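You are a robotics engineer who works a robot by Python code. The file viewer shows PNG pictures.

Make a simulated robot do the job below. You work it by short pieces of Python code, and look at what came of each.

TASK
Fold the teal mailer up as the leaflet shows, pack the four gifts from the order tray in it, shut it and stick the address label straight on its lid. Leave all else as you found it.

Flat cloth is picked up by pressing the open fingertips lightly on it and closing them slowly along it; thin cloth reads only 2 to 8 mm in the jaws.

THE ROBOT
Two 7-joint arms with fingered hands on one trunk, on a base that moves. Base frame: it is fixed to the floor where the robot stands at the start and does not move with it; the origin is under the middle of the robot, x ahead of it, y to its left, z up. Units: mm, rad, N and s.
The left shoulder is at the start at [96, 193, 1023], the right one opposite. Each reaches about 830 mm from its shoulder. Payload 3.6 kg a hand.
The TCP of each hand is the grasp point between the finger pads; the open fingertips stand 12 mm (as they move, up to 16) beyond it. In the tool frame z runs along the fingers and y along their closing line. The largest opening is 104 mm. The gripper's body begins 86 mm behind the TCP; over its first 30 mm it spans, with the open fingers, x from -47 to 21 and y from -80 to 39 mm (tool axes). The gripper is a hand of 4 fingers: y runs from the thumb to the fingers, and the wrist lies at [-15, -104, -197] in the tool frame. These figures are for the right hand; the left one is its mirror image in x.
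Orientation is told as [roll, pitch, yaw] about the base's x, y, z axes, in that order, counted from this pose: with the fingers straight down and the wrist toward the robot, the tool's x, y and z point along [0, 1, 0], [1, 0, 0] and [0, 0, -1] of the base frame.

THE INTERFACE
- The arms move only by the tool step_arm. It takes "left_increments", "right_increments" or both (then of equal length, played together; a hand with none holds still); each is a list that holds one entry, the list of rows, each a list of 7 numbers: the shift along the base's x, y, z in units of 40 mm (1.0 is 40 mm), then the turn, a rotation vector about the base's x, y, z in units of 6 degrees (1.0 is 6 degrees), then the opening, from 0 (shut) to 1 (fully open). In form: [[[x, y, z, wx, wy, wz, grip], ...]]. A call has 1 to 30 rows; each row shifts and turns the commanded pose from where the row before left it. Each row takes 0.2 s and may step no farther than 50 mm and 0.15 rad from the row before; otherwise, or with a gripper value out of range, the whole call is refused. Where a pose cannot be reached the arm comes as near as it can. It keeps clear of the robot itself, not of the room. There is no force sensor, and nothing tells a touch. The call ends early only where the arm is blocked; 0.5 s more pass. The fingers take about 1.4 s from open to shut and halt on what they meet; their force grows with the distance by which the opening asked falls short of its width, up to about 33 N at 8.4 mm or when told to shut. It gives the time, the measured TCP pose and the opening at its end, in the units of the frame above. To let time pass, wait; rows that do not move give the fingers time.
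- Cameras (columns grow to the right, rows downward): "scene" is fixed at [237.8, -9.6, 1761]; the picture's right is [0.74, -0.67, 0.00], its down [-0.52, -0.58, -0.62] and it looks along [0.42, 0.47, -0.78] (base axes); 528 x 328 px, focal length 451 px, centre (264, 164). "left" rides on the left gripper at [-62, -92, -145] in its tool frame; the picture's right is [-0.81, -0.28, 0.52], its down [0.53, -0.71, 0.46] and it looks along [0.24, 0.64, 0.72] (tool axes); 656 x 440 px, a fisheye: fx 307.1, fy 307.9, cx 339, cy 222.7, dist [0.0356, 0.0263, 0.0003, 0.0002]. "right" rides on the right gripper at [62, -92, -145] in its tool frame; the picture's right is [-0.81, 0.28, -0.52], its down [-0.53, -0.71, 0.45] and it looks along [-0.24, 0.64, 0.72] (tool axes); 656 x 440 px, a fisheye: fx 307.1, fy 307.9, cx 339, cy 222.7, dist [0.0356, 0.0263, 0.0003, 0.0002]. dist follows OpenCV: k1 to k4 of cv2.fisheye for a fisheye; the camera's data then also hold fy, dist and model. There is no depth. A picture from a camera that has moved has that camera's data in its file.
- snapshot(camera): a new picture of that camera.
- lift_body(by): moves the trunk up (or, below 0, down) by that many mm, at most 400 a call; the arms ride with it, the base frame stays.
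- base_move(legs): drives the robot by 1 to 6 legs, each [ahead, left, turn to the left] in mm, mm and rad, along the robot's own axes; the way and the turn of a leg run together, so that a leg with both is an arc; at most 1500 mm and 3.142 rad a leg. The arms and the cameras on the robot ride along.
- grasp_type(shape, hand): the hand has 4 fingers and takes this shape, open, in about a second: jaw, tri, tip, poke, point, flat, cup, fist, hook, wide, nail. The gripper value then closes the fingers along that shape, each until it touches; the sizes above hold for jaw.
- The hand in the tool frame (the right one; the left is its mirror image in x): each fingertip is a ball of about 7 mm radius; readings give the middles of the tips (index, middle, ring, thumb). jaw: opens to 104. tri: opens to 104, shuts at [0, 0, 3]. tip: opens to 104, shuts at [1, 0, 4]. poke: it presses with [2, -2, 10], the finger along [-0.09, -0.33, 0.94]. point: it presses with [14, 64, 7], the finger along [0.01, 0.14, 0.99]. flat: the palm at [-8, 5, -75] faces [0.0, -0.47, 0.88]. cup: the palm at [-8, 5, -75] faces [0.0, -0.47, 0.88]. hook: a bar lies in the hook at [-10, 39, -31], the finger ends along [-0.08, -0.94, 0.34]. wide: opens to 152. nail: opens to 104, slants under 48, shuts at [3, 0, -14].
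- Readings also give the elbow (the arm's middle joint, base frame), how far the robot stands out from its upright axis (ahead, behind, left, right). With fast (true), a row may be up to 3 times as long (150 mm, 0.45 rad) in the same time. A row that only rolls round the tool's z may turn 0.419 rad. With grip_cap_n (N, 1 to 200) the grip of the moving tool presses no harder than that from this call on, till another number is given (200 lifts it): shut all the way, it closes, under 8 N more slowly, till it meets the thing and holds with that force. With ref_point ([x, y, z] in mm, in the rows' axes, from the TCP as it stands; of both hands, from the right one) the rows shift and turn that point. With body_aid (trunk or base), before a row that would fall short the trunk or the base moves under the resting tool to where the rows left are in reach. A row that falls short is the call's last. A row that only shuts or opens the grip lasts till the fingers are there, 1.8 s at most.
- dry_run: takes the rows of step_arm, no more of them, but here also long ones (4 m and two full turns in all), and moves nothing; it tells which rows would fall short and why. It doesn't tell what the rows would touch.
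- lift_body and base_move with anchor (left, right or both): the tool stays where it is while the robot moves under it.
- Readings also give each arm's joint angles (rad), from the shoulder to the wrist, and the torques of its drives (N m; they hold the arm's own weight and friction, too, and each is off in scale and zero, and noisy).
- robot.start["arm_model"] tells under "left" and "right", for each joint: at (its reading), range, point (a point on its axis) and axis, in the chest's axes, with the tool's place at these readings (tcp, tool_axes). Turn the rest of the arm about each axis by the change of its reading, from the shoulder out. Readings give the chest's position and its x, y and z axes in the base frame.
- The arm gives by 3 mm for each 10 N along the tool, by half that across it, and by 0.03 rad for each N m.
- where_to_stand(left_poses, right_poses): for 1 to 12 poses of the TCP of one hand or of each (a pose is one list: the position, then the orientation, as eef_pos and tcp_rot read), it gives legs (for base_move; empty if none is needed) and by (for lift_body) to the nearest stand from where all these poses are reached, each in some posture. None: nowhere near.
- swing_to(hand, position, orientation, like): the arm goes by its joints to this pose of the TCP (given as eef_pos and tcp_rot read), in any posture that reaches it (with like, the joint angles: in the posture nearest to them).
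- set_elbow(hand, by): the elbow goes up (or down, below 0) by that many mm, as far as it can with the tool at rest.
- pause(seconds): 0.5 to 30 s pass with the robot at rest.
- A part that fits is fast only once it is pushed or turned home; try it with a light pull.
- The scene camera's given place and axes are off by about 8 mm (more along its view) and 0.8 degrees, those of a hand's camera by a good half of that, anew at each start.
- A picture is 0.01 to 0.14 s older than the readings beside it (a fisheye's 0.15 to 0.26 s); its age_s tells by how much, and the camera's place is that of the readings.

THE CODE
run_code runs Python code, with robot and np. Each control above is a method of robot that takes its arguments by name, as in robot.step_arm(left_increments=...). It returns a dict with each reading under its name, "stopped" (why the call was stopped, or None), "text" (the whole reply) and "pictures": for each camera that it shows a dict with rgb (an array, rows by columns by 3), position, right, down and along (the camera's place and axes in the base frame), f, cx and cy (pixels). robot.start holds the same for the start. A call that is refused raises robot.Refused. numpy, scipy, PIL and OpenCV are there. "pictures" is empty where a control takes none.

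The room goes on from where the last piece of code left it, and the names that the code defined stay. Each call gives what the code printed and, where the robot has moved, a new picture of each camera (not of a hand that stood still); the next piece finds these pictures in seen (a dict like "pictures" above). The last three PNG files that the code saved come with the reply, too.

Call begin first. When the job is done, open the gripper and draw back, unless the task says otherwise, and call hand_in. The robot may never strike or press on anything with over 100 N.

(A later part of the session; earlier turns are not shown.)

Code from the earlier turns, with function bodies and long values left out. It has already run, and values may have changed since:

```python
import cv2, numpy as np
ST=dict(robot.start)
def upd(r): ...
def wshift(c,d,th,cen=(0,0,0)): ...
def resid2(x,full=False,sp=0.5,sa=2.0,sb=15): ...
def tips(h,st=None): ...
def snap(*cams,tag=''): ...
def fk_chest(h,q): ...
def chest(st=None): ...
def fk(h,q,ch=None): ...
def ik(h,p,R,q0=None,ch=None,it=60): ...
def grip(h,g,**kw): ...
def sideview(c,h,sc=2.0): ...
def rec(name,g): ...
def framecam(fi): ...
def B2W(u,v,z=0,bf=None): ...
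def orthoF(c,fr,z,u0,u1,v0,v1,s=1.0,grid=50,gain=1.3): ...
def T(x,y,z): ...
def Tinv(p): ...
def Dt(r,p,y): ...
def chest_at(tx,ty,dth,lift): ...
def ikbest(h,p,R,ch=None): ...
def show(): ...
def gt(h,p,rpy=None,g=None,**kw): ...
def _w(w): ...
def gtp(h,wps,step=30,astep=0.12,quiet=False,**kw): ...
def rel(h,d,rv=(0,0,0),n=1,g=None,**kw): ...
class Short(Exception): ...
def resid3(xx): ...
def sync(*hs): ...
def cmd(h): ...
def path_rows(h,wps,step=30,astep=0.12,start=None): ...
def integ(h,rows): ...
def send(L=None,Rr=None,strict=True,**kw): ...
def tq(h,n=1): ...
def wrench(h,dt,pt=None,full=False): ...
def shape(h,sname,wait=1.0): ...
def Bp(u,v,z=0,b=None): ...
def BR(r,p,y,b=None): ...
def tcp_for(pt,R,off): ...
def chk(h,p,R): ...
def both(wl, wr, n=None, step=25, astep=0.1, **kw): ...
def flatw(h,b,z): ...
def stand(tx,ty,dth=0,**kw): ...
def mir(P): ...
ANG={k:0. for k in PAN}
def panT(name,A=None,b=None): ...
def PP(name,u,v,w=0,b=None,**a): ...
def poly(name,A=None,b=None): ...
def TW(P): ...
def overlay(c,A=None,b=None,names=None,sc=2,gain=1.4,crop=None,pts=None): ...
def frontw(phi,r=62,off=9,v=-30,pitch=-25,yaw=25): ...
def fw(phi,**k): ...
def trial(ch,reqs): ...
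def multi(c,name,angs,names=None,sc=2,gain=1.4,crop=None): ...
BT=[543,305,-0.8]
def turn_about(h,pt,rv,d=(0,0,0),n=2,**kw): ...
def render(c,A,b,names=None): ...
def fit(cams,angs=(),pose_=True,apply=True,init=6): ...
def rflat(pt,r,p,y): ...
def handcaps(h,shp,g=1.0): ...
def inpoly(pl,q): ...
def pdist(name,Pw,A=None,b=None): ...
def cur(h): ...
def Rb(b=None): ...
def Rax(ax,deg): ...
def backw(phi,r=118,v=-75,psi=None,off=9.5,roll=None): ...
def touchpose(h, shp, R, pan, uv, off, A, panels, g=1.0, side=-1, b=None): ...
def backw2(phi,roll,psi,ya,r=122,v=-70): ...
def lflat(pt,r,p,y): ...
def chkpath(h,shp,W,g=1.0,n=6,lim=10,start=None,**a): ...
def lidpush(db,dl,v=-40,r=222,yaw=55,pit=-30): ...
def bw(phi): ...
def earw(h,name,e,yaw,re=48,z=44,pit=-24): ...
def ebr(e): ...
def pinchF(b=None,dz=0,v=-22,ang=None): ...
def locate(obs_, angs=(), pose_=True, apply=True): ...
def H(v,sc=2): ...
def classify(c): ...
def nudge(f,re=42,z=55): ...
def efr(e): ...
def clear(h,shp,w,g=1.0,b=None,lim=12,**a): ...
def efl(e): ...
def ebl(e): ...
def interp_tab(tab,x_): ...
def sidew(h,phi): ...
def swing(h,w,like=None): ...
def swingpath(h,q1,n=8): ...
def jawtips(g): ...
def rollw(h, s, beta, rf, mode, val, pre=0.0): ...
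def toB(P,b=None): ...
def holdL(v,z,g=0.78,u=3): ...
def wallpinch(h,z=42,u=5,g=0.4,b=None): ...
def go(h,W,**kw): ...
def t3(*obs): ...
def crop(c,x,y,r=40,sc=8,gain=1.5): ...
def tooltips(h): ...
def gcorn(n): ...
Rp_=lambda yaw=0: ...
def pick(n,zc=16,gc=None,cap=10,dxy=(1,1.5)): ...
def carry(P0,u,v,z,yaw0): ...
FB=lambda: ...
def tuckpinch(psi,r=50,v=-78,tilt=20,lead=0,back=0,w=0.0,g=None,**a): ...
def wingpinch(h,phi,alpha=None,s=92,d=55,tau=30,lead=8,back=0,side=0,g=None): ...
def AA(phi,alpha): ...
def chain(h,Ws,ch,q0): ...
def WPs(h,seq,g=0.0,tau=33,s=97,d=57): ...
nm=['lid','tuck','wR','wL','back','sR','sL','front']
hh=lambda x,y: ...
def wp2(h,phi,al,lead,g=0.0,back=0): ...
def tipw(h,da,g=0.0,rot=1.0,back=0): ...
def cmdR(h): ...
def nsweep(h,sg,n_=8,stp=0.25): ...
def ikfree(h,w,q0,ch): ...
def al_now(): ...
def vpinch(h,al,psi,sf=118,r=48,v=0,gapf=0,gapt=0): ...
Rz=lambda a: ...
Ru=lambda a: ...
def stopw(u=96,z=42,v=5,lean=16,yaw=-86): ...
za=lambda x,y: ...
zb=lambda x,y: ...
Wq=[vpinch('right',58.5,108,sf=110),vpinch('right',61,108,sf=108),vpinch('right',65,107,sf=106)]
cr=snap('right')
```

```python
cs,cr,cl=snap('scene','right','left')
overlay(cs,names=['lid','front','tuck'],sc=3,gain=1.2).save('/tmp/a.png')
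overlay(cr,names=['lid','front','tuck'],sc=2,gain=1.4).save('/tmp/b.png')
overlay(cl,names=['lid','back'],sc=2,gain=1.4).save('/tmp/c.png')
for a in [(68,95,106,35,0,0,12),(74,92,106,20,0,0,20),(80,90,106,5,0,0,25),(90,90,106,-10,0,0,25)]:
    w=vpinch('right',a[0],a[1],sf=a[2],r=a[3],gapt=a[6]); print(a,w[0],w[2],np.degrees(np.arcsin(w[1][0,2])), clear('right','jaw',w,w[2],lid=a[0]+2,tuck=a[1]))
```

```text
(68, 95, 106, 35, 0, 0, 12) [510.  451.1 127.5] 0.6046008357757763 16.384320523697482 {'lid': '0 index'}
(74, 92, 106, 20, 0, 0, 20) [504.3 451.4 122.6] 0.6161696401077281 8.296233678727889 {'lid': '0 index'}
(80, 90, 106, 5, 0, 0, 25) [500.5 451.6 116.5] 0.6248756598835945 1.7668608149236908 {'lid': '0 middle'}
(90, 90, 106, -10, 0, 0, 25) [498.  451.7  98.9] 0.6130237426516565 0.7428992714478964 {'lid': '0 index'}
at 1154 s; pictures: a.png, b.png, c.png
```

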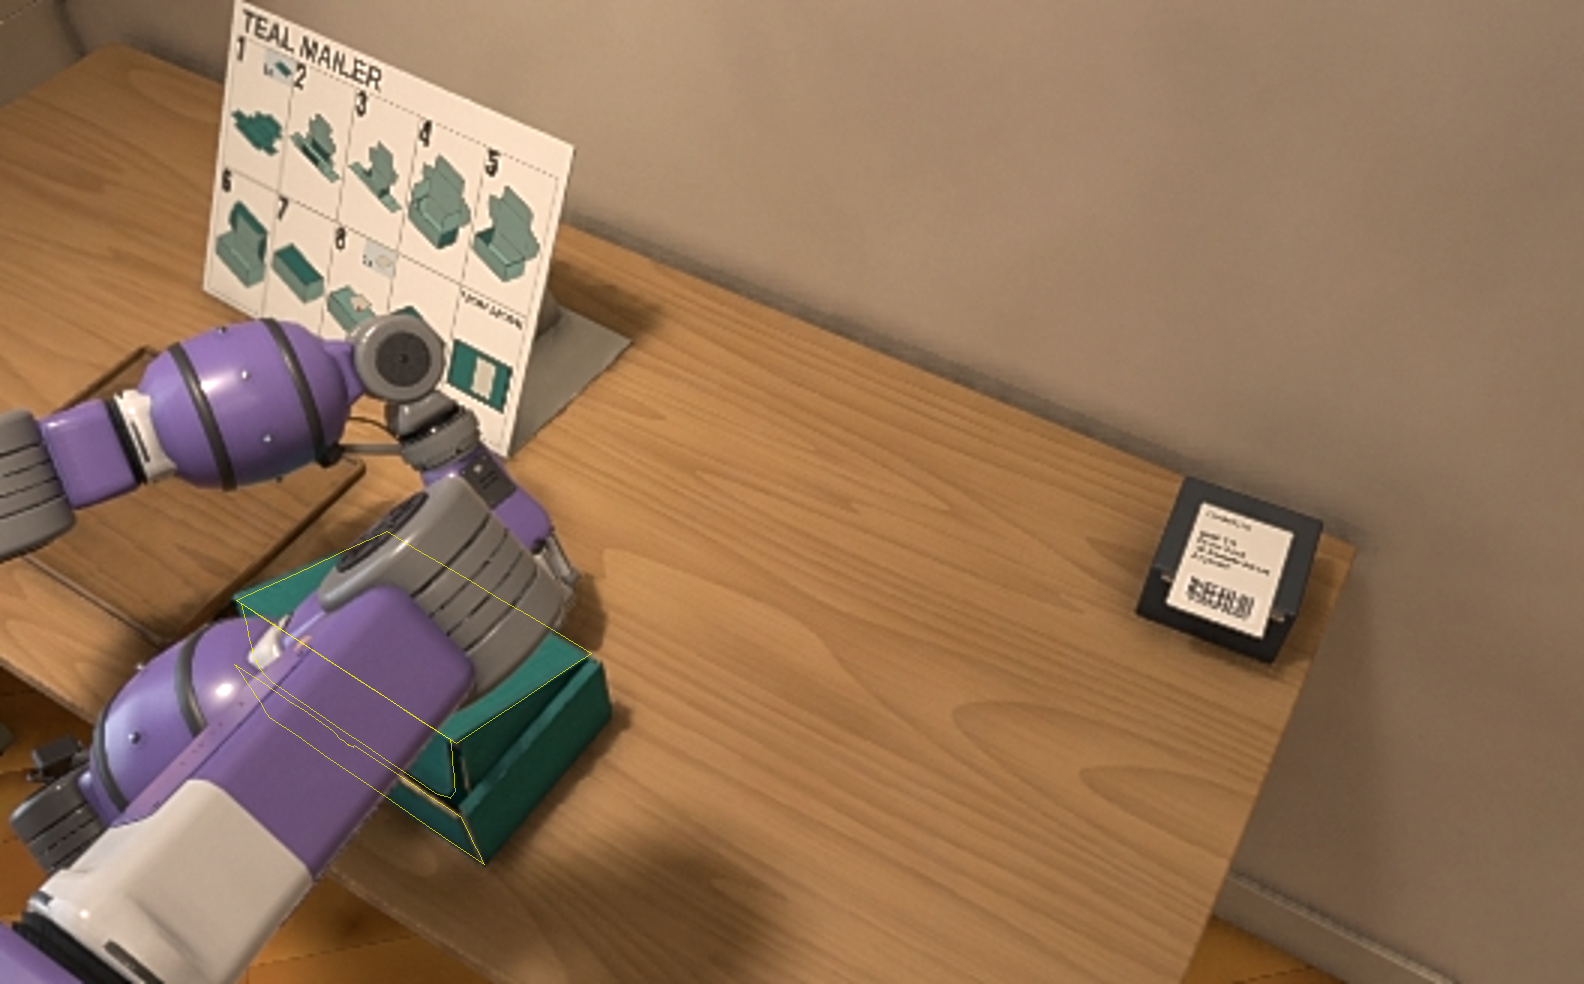

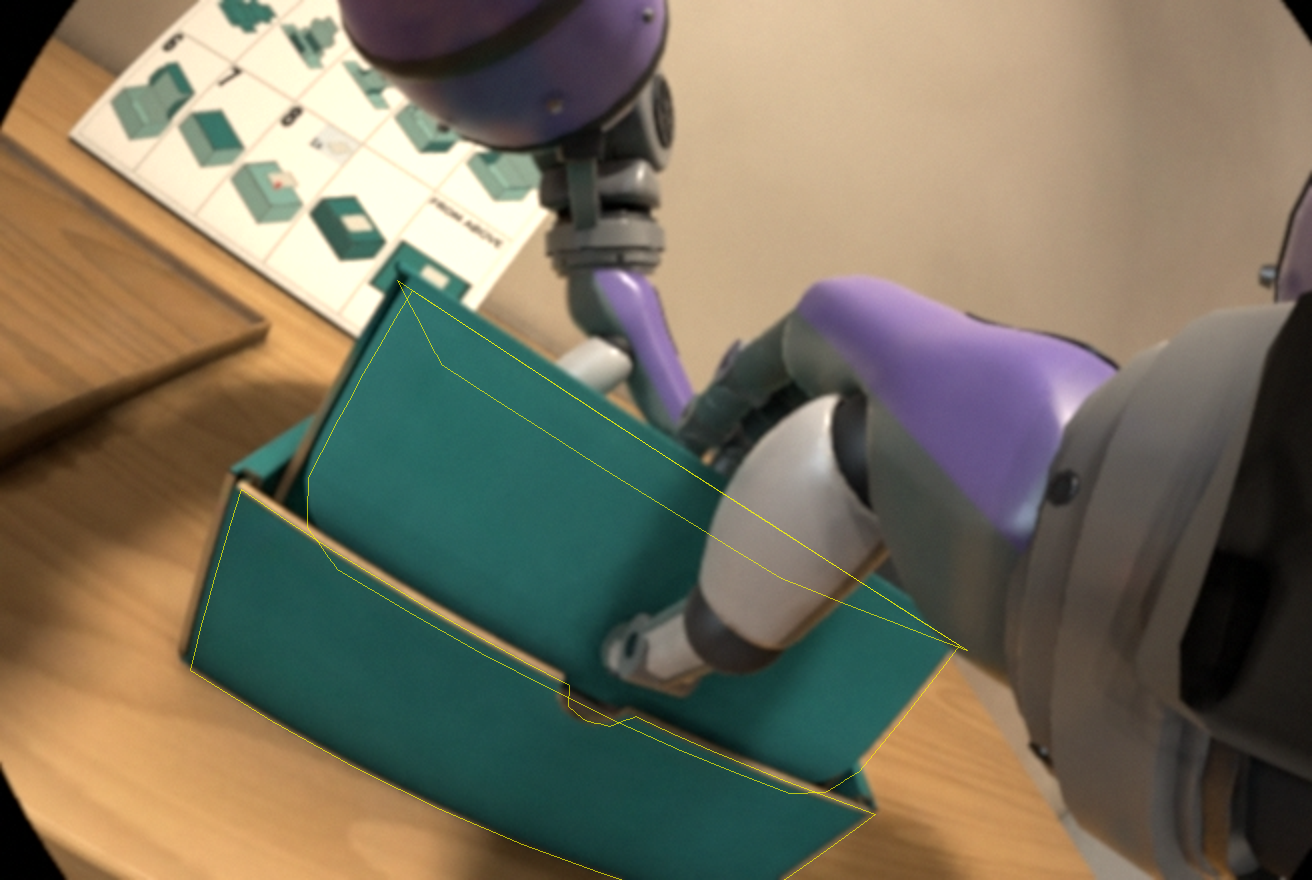

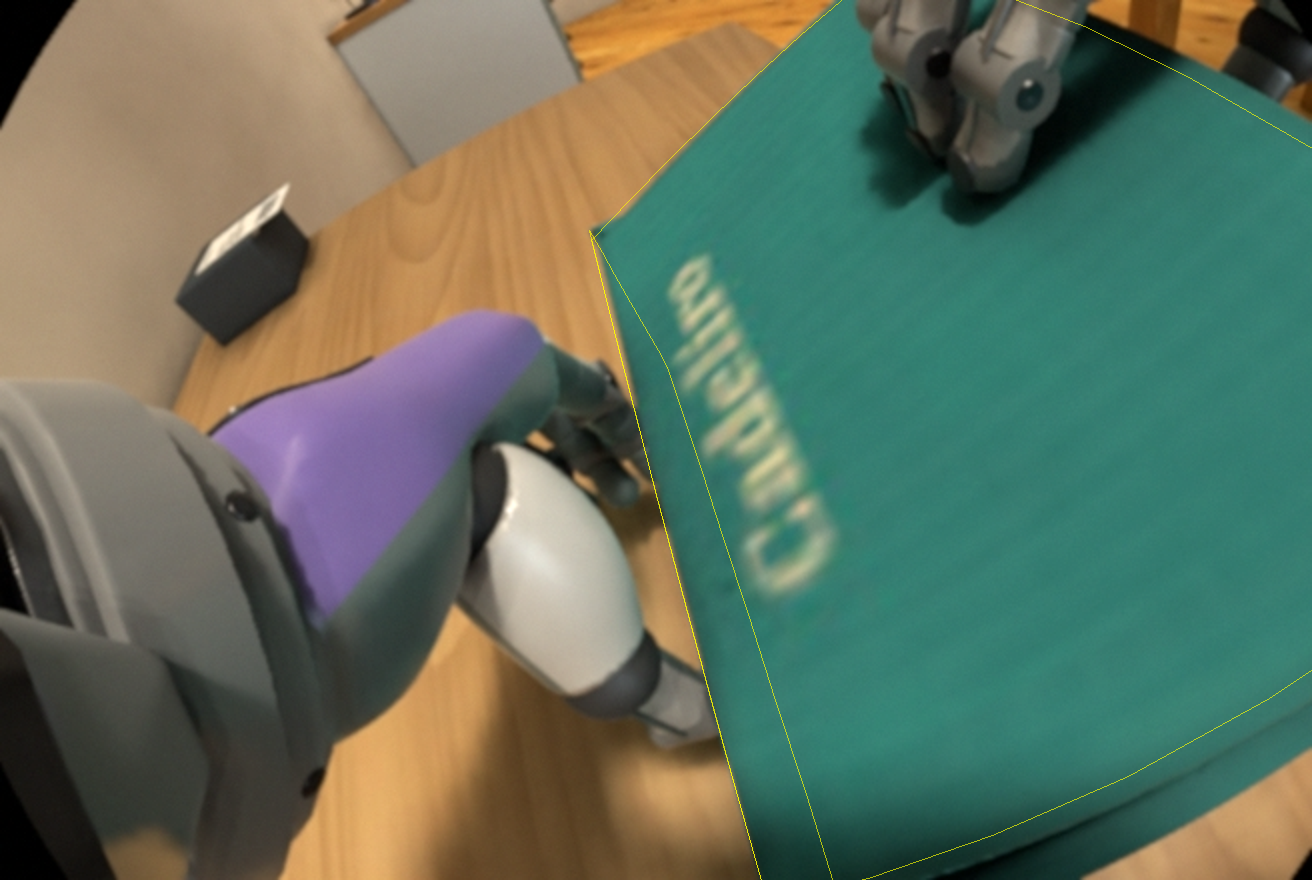

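```python
W=[vpinch('right',68,102,sf=106,r=38),vpinch('right',72,98,sf=108,r=27,gapt=1),vpinch('right',76,95,sf=110,r=16,gapt=4)]
for w,(a,p) in zip(W,[(68,102),(72,98),(76,95)]): print(w[0],w[2],clear('right','jaw',w,w[2],lid=a+2,tuck=p))
r=go('right',W,step=4,astep=2.5)
ANG['lid']=78; ANG['tuck']=95
robot.pause(seconds=0.5)
cs,cr,cl=snap('scene','right','left')
print(cur('right')[0],cmd('right'))
overlay(cs,names=['lid','front'],sc=4,gain=1.2,crop=(40,140,260,310)).save('/tmp/a.png')
overlay(cr,names=['lid','front'],sc=2,gain=1.4).save('/tmp/b.png')
overlay(cl,names=['lid','back'],sc=2,gain=1.4).save('/tmp/c.png')
```

```text
[516.8 450.8 122.9] 0.5004617614164357 {'lid': '0 index', 'tuck': '0 thumb'}
[513.3 451.  120.6] 0.45348853409312007 {'lid': '0 index', 'tuck': '1 thumb'}
[509.5 451.2 118.1] 0.42451643678010176 {'lid': '0 index', 'tuck': '4 thumb'}
right at [511.6 450.5 118.4] err [ 2.  -0.7  0.3] aerr 0.1 w 42.8
[511.6 450.5 118.4] (array([509.5, 451.2, 118.1]), array([ -0. , -15.3,  -2.6]))
at 1156 s; pictures: scene, right, a.png, b.png, c.png
```

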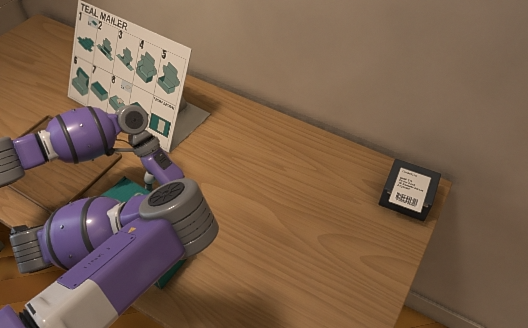

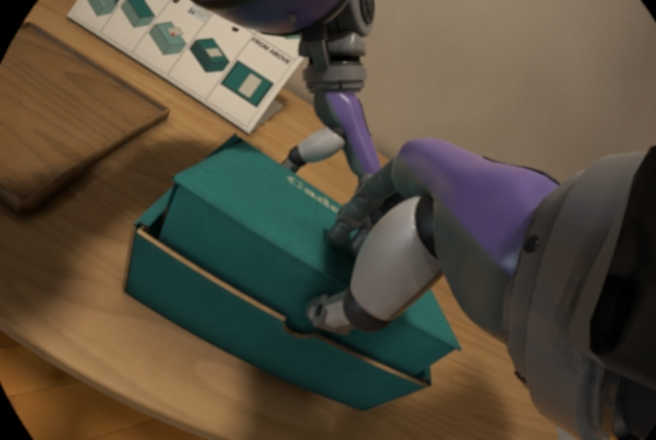

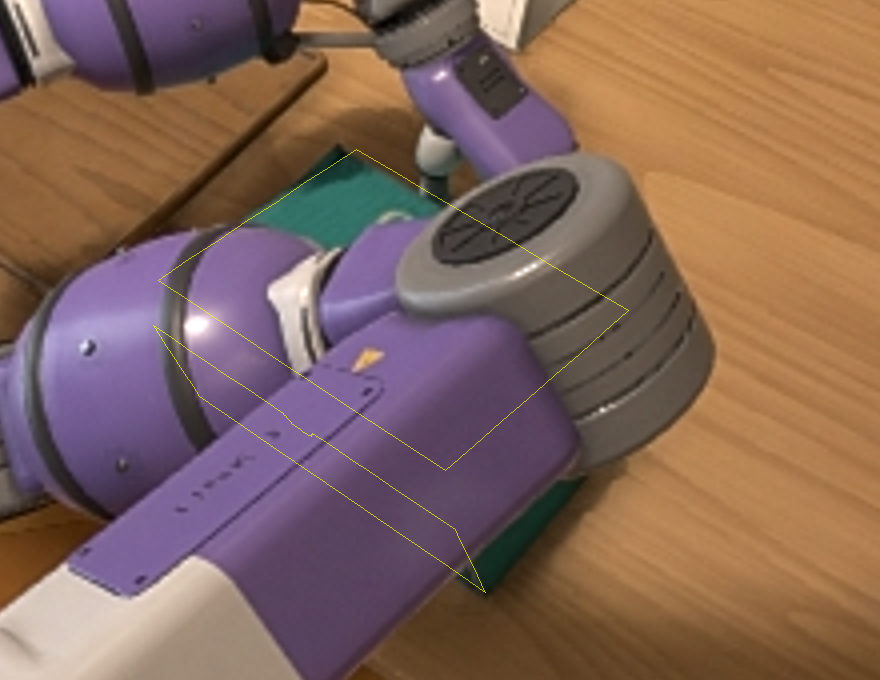

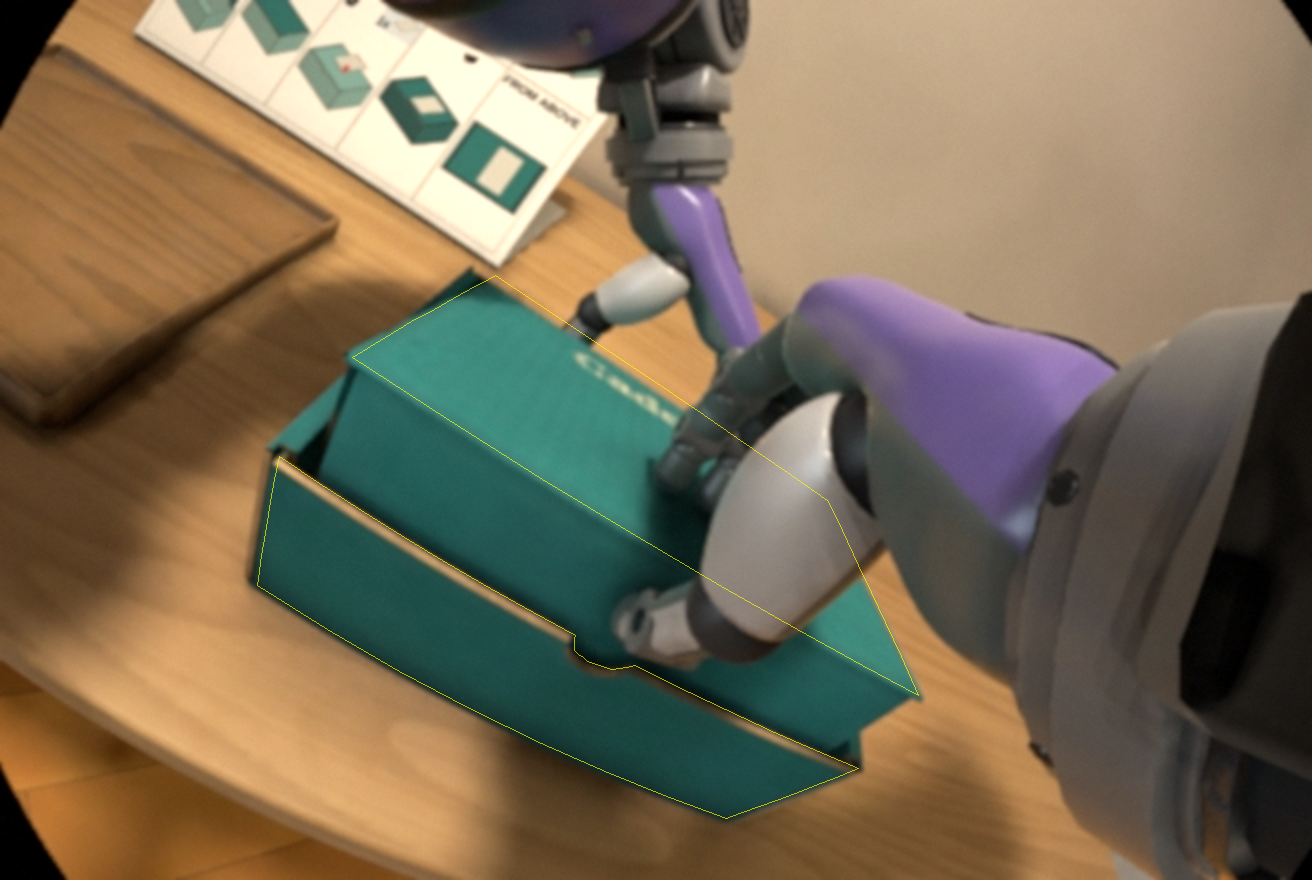

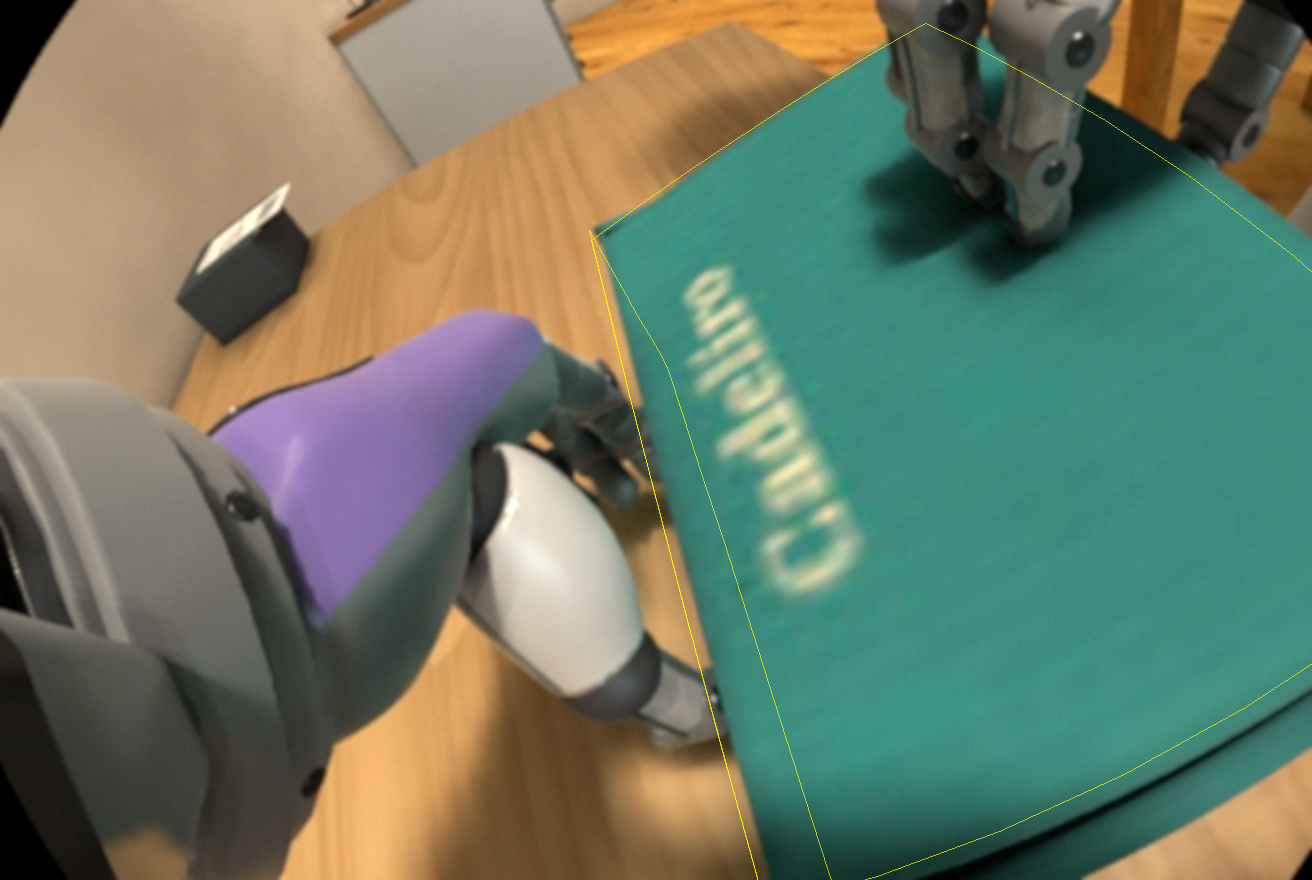

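```python
W=[vpinch('right',79,92,sf=112,r=6,gapt=12),vpinch('right',83,90,sf=115,r=-4,gapt=20),vpinch('right',86,90,sf=118,r=-12,gapt=24)]
for w,(a,p) in zip(W,[(79,92),(83,90),(86,90)]): print(w[0],w[2],clear('right','jaw',w,w[2],lid=a+2,tuck=p))
r=go('right',W,step=4,astep=2.5)
ANG['lid']=88; ANG['tuck']=91
robot.pause(seconds=0.5)
cs,cr,cl=snap('scene','right','left')
print(cur('right')[0],cmd('right'),ST.get('right_joint_pos'))
overlay(cr,names=['lid','front'],sc=2,gain=1.4).save('/tmp/b.png')
overlay(cl,names=['lid','back'],sc=2,gain=1.4).save('/tmp/c.png')
```

```text
[504.1 451.4 117.4] 0.4522886381887407 {'lid': '0 middle'}
[497.9 451.7 113.8] 0.48302265033112485 {'lid': '0 index'}
[493.8 451.9 110.4] 0.49110231673013294 {'lid': '0 index'}
right at [494.8 451.6 110.1] err [ 1.  -0.3 -0.3] aerr 0.2 w 50.9
[494.8 451.6 110.1] (array([493.8, 451.9, 110.4]), array([ 0. ,  4.9, -2.6])) None
at 1158 s; pictures: scene, right, b.png, c.png
```

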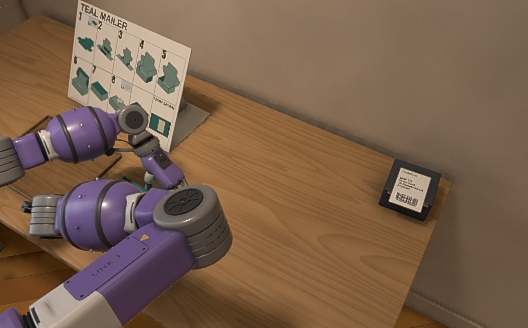

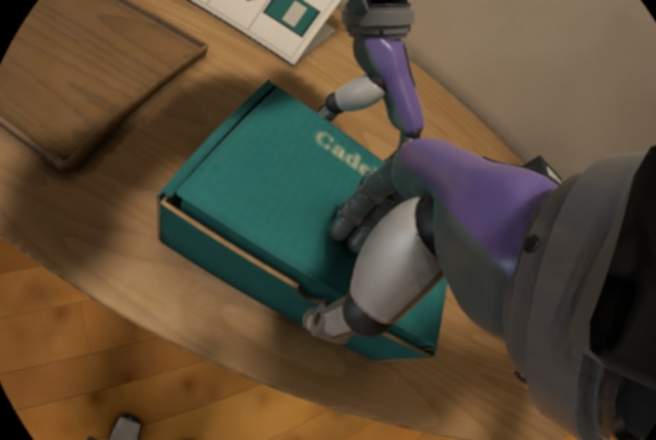

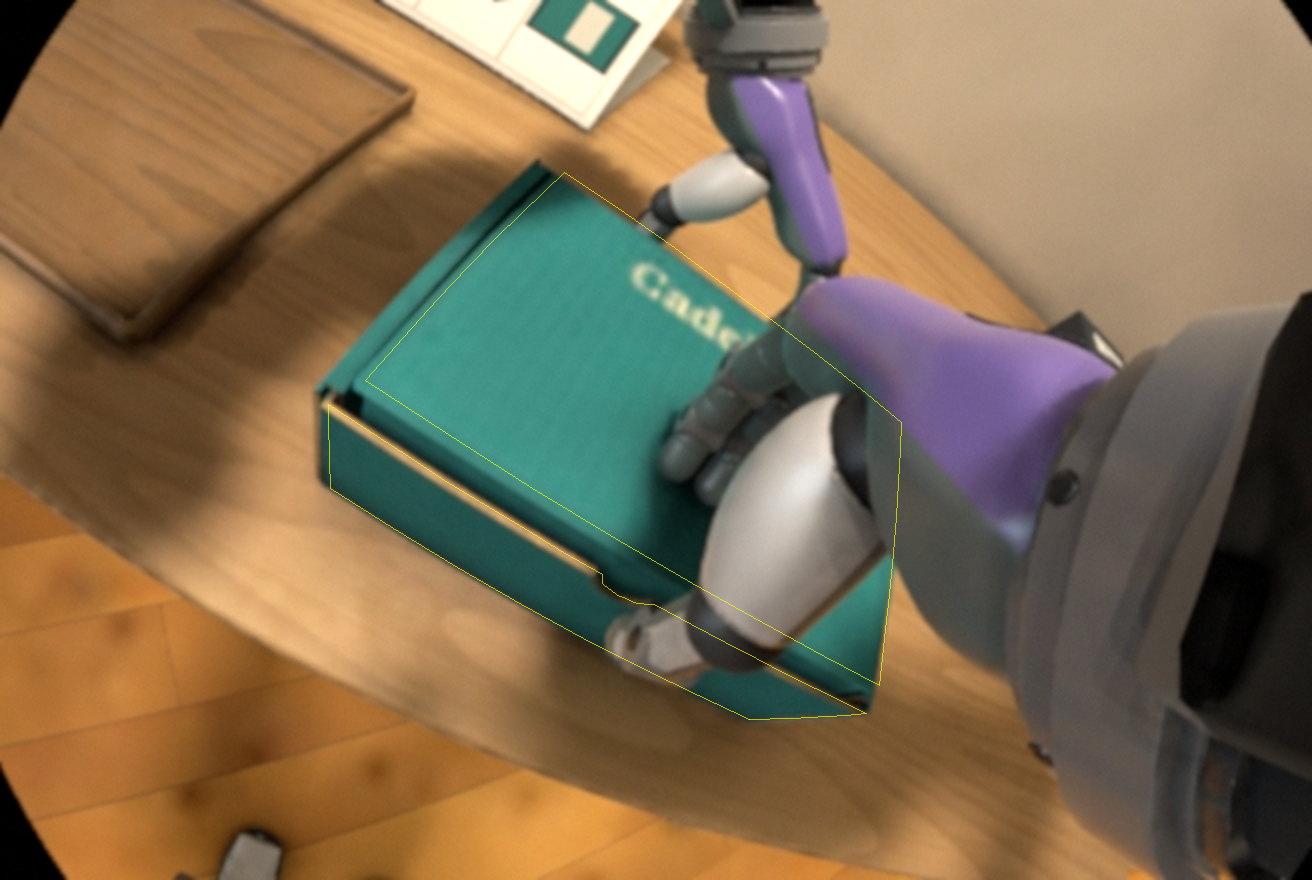

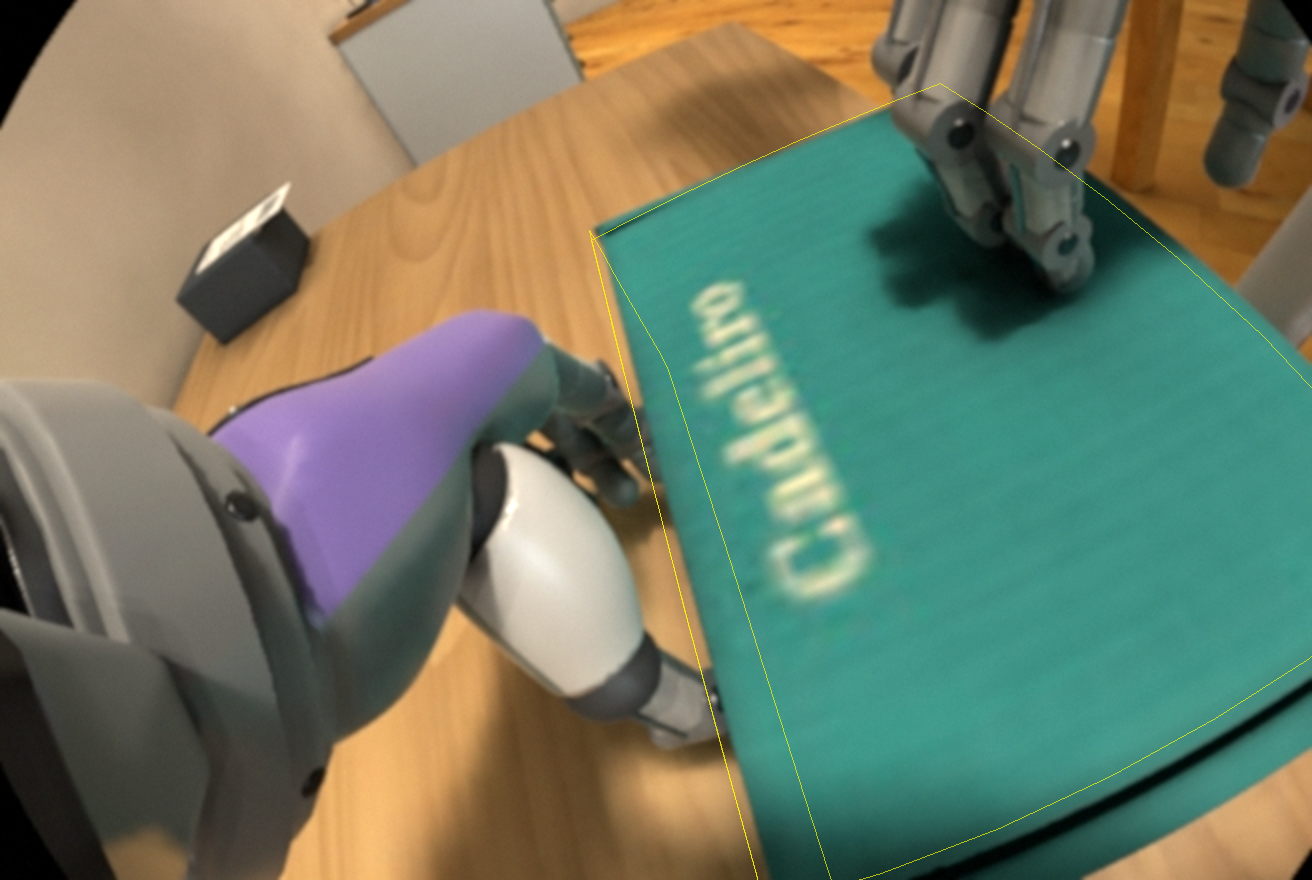

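```python
print([k for k in ST.keys()])
def tq(h): 
    for k in ST:
        if 'torq' in k and h in k: return np.round(ST[k],1)
for a in (88,90,91.5):
    w=vpinch('right',a,90,sf=120,r=-16-(a-88)*2,gapt=24)
    r=go('right',[w],step=3,astep=2.5); robot.pause(seconds=0.5)
    r=robot.pause(seconds=0.5); upd(r)
    print(a,np.round(cur('right')[0]-cmd('right')[0],2),tq('right'),np.round(Tinv(tips('right')),1).tolist())
ANG['lid']=92; ANG['tuck']=90
cs,cr,cl=snap('scene','right','left')
overlay(cr,names=['lid','front'],sc=2,gain=1.4).save('/tmp/b.png')
overlay(cl,names=['lid','back'],sc=2,gain=1.4).save('/tmp/c.png')
```

```text
['stopped', 'text', 'clock', 'left_eef_pos', 'left_tcp_rot', 'left_width', 'left_shape', 'left_fingertips', 'left_joint angles', 'left_joint torques', 'left_elbow', 'right_eef_pos', 'right_tcp_rot', 'right_width', 'right_shape', 'right_fingertips', 'right_joint angles', 'right_joint torques', 'right_elbow', 'trunk travel left (down, up)', 'robot x, y, heading', 'stands out', 'chest position', 'chest axes', 'pictures', 'arm_model', "left joints allow a turn about the tool's z of", "right joints allow a turn about the tool's z of", 'left hand out of reach, approached as far as the arm can', 'right hand out of reach, approached as far as the arm can']
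right at [494.8 450.3 105.9] err [ 2.4 -1.6 -1.3] aerr 0.3 w 50.3
88 [ 2.4 -1.6 -1.2] [10.9  0.1  5.2  0.9 -0.1 -0.2  0. ] [[526.4, 455.4, 98.7], [525.9, 437.6, 98.8], [525.3, 421.6, 102.0], [461.8, 452.1, 106.7]]
right at [493.6 451.  104. ] err [ 1.7 -1.   0. ] aerr 0.4 w 49.6
90 [ 1.4 -0.8 -0.3] [11.2  0.4  5.5  0.6 -0.3 -0.2  0. ] [[524.2, 455.3, 95.3], [524.3, 438.4, 95.7], [523.8, 422.4, 99.0], [460.4, 453.0, 105.3]]
right at [492.3 452.6 101.9] err [0.7 0.6 0.4] aerr 0.1 w 50.8
91.5 [0.7 0.4 0.2] [11.   0.1  5.2  0.9 -0.2 -0.1  0. ] [[523.4, 456.9, 91.7], [523.1, 439.6, 92.9], [522.6, 423.6, 96.1], [459.4, 454.1, 104.0]]
at 1163 s; pictures: scene, right, b.png, c.png
```

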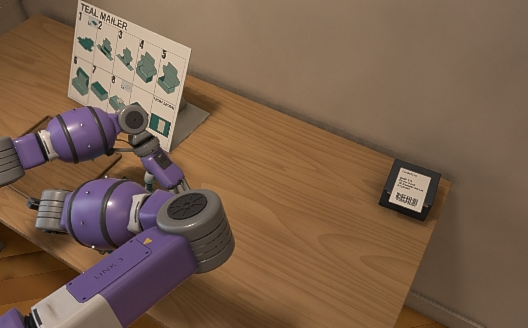

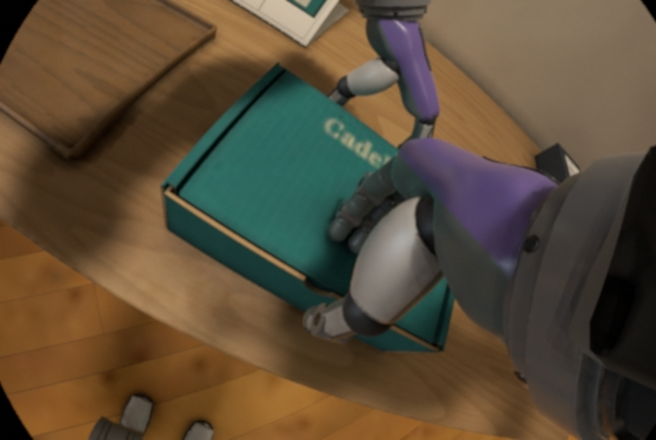

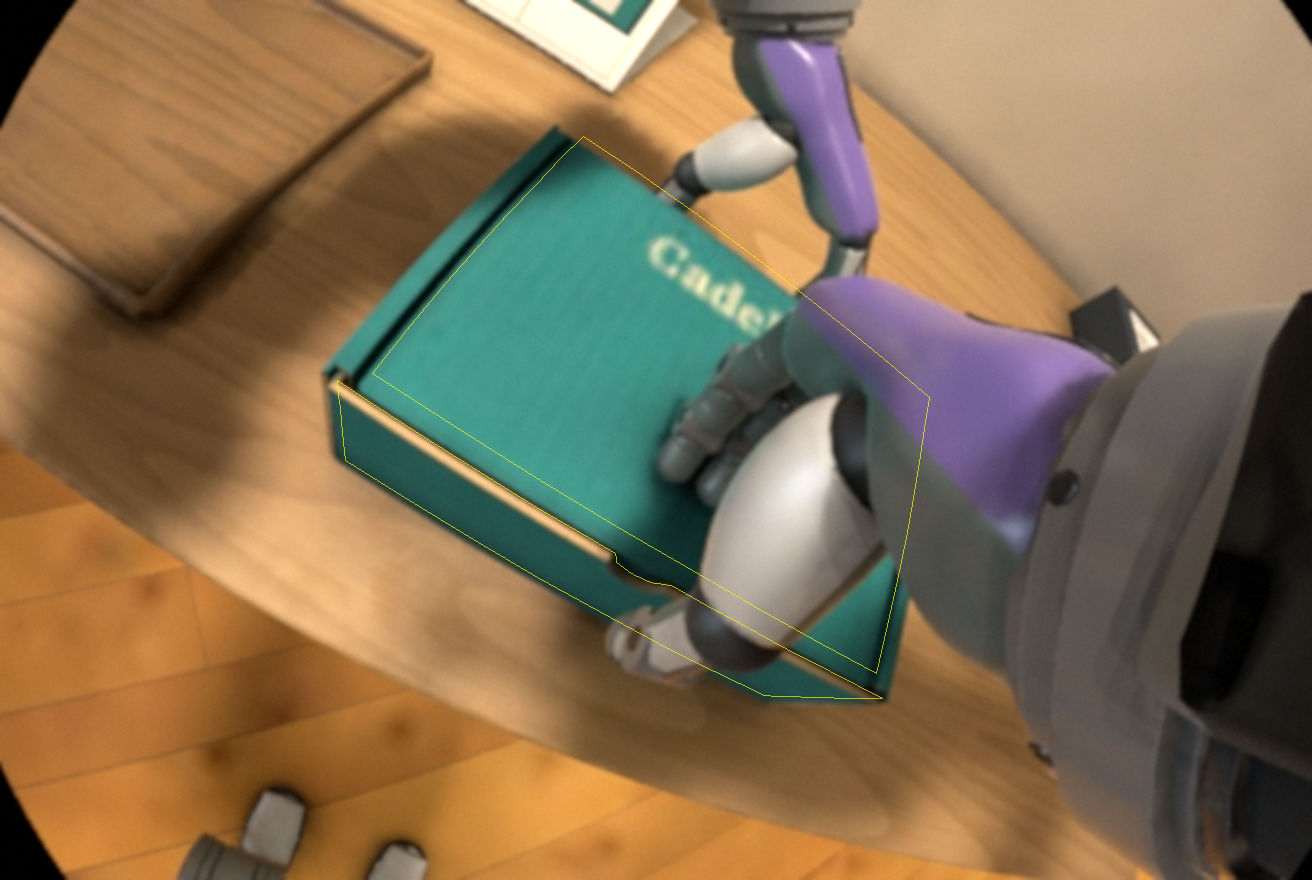

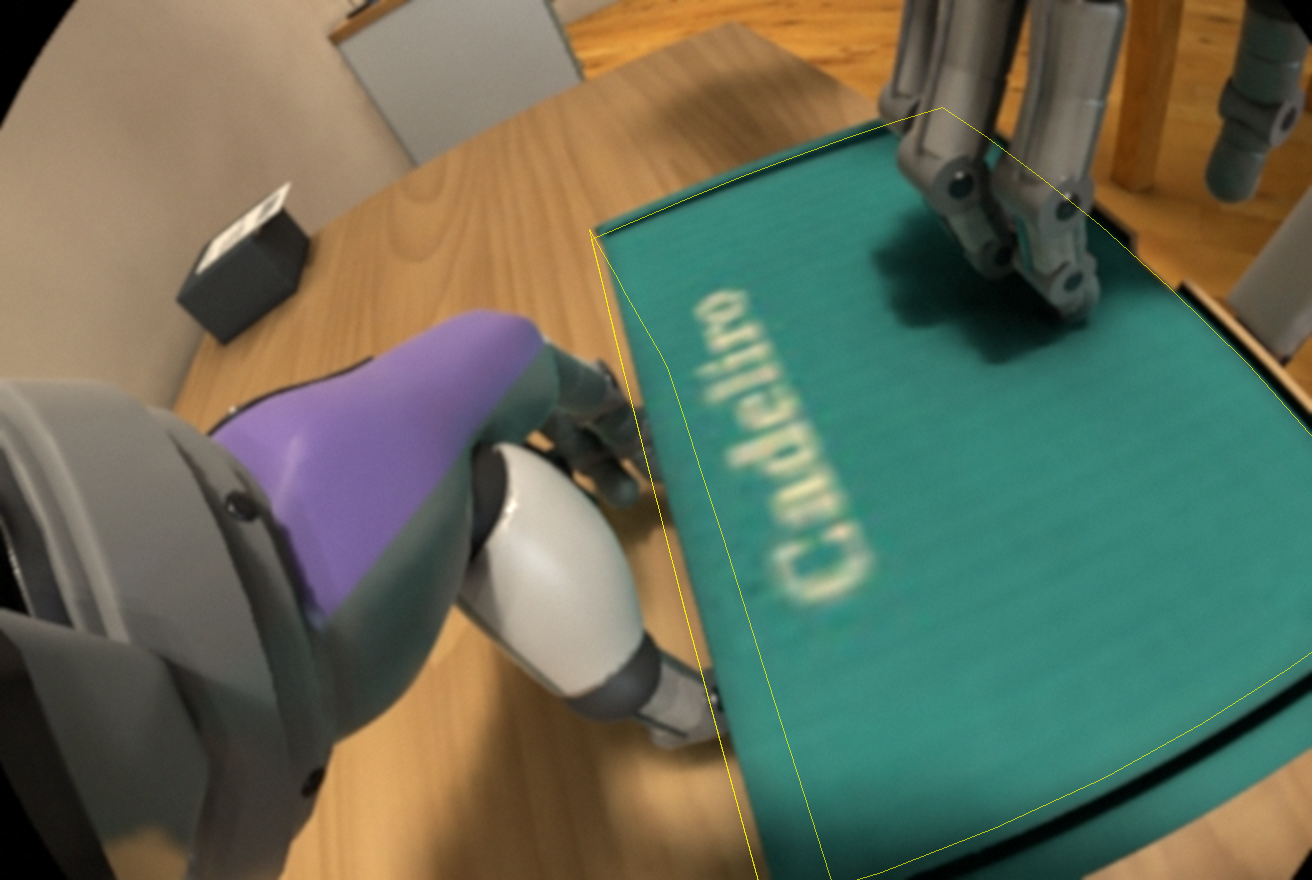

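```python
for k in range(3):
    r=rel('right',(0,0,-2)); r=robot.pause(seconds=0.6); upd(r)
    e=cur('right')[0]-cmd('right')[0]
    print(k,np.round(e,2),tq('right'),np.round(Tinv(tips('right')),1).tolist())
    if e[2]>2: break
cs,cr,cl=snap('scene','right','left')
overlay(cr,names=['front'],sc=2,gain=1.4).save('/tmp/b.png')
overlay(cl,names=['back'],sc=2,gain=1.4).save('/tmp/c.png')
```

```text
0 [ 1.9  0.7 -0.2] [10.6  0.2  5.   1.1 -0.1  0.1  0. ] [[524.7, 456.6, 89.9], [524.3, 439.9, 90.6], [523.8, 423.9, 93.8], [460.7, 454.5, 101.5]]
1 [1.4 1.4 1. ] [ 9.2  0.4  4.   0.6  0.2 -0.  -0. ] [[523.0, 458.2, 89.8], [523.9, 440.7, 89.9], [523.4, 424.7, 93.0], [460.1, 455.1, 100.6]]
2 [1.1 0.9 3.8] [ 8.5  0.7  3.1  0.4  0.4  0.2 -0. ] [[522.8, 457.8, 90.8], [523.7, 440.2, 90.8], [523.2, 424.2, 94.0], [459.9, 454.7, 101.2]]
at 1167 s; pictures: scene, b.png, c.png
```

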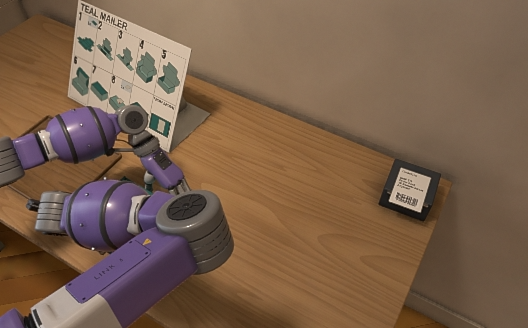

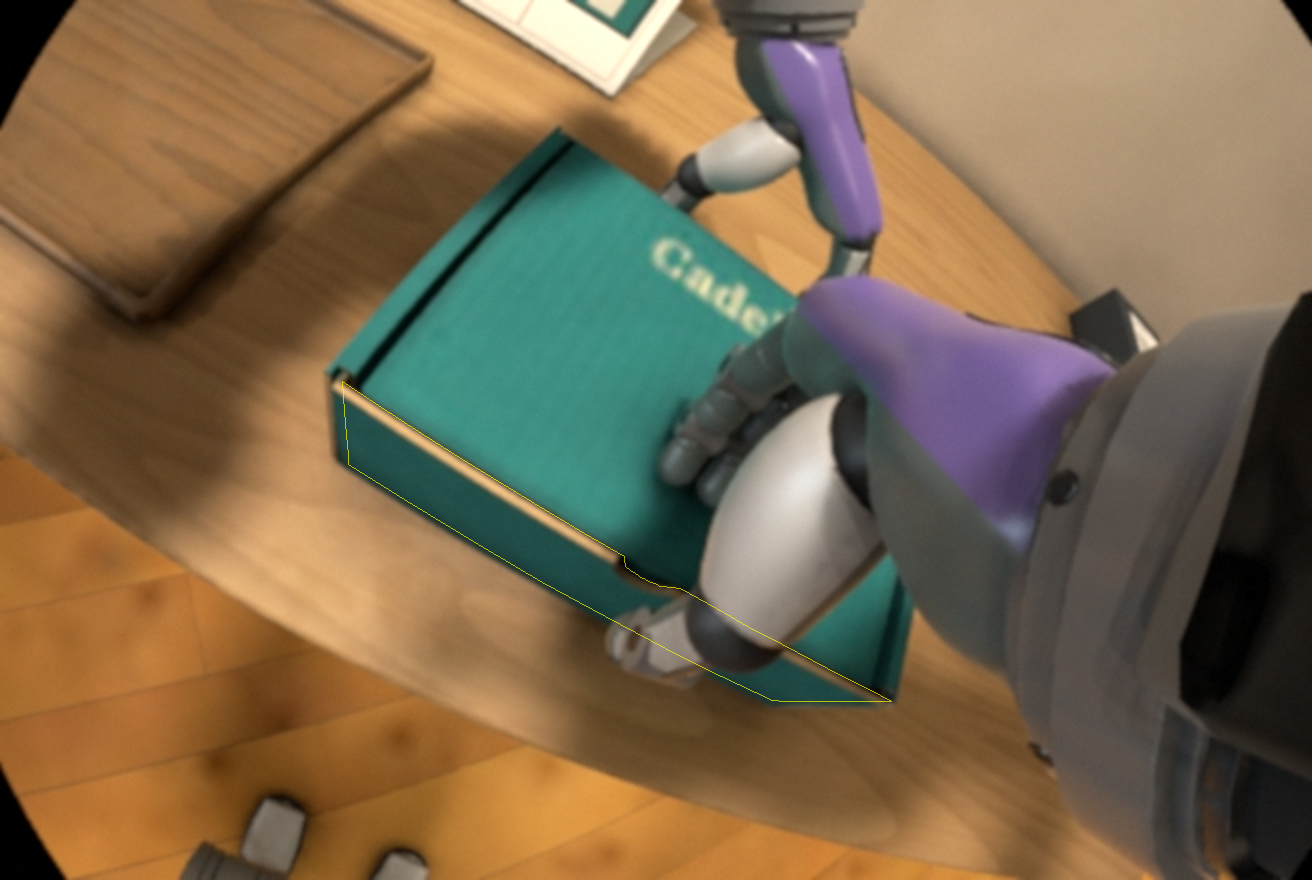

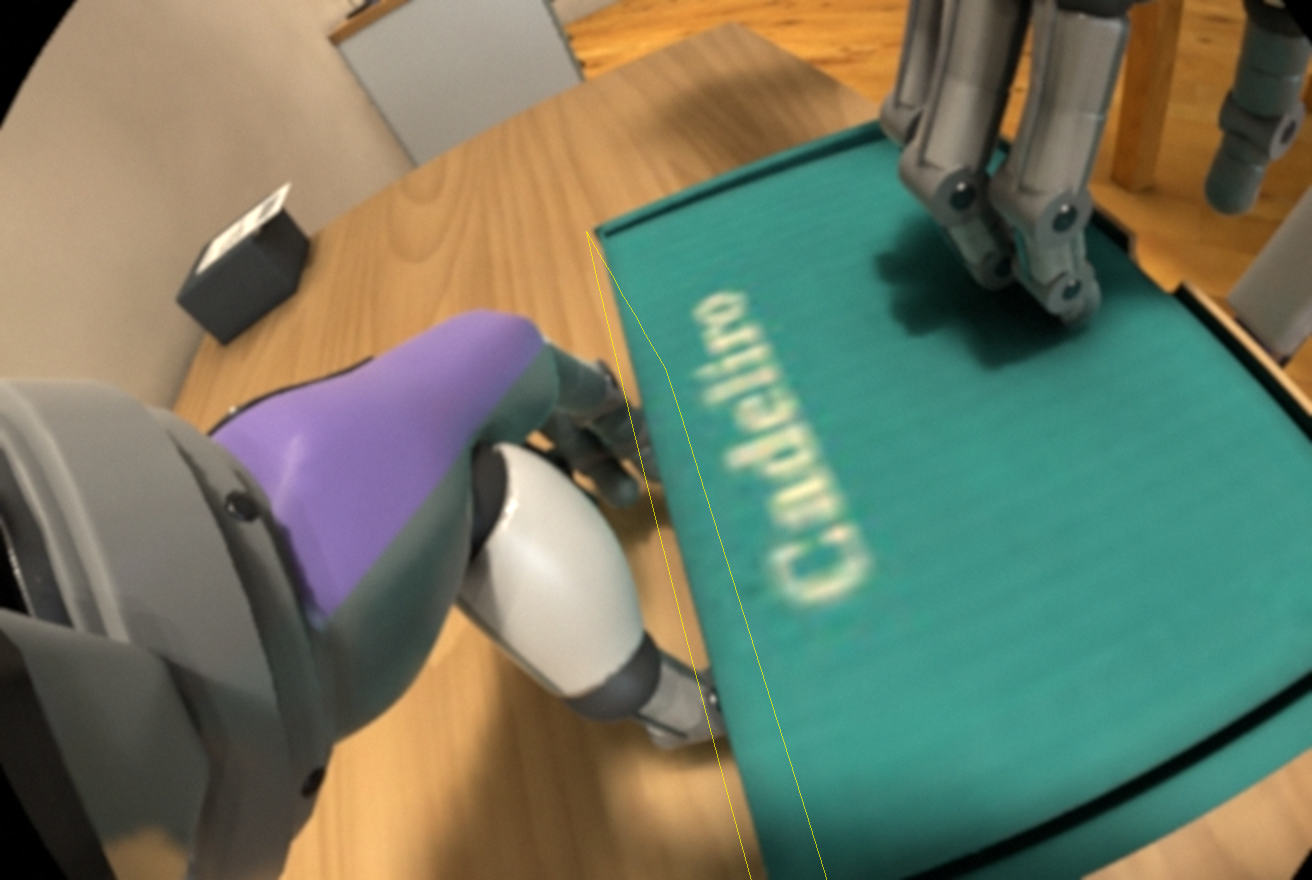

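```python
robot.pause(seconds=8)
cl0=snap('left')
r=rel('right',(0,0,12),n=4); r=rel('right',(0,0,28),n=3); r=robot.pause(seconds=2); upd(r)
cs,cr,cl=snap('scene','right','left')
overlay(cr,names=[],sc=2,gain=1.4).save('/tmp/b.png')
overlay(cl,names=[],sc=2,gain=1.4).save('/tmp/c.png')
print(ST['right_joint angles'])
```

```text
[2.037, 0.36, -1.906, 2.199, 0.953, -1.468, 1.99]
at 1179 s; pictures: scene, right, b.png, c.png
```

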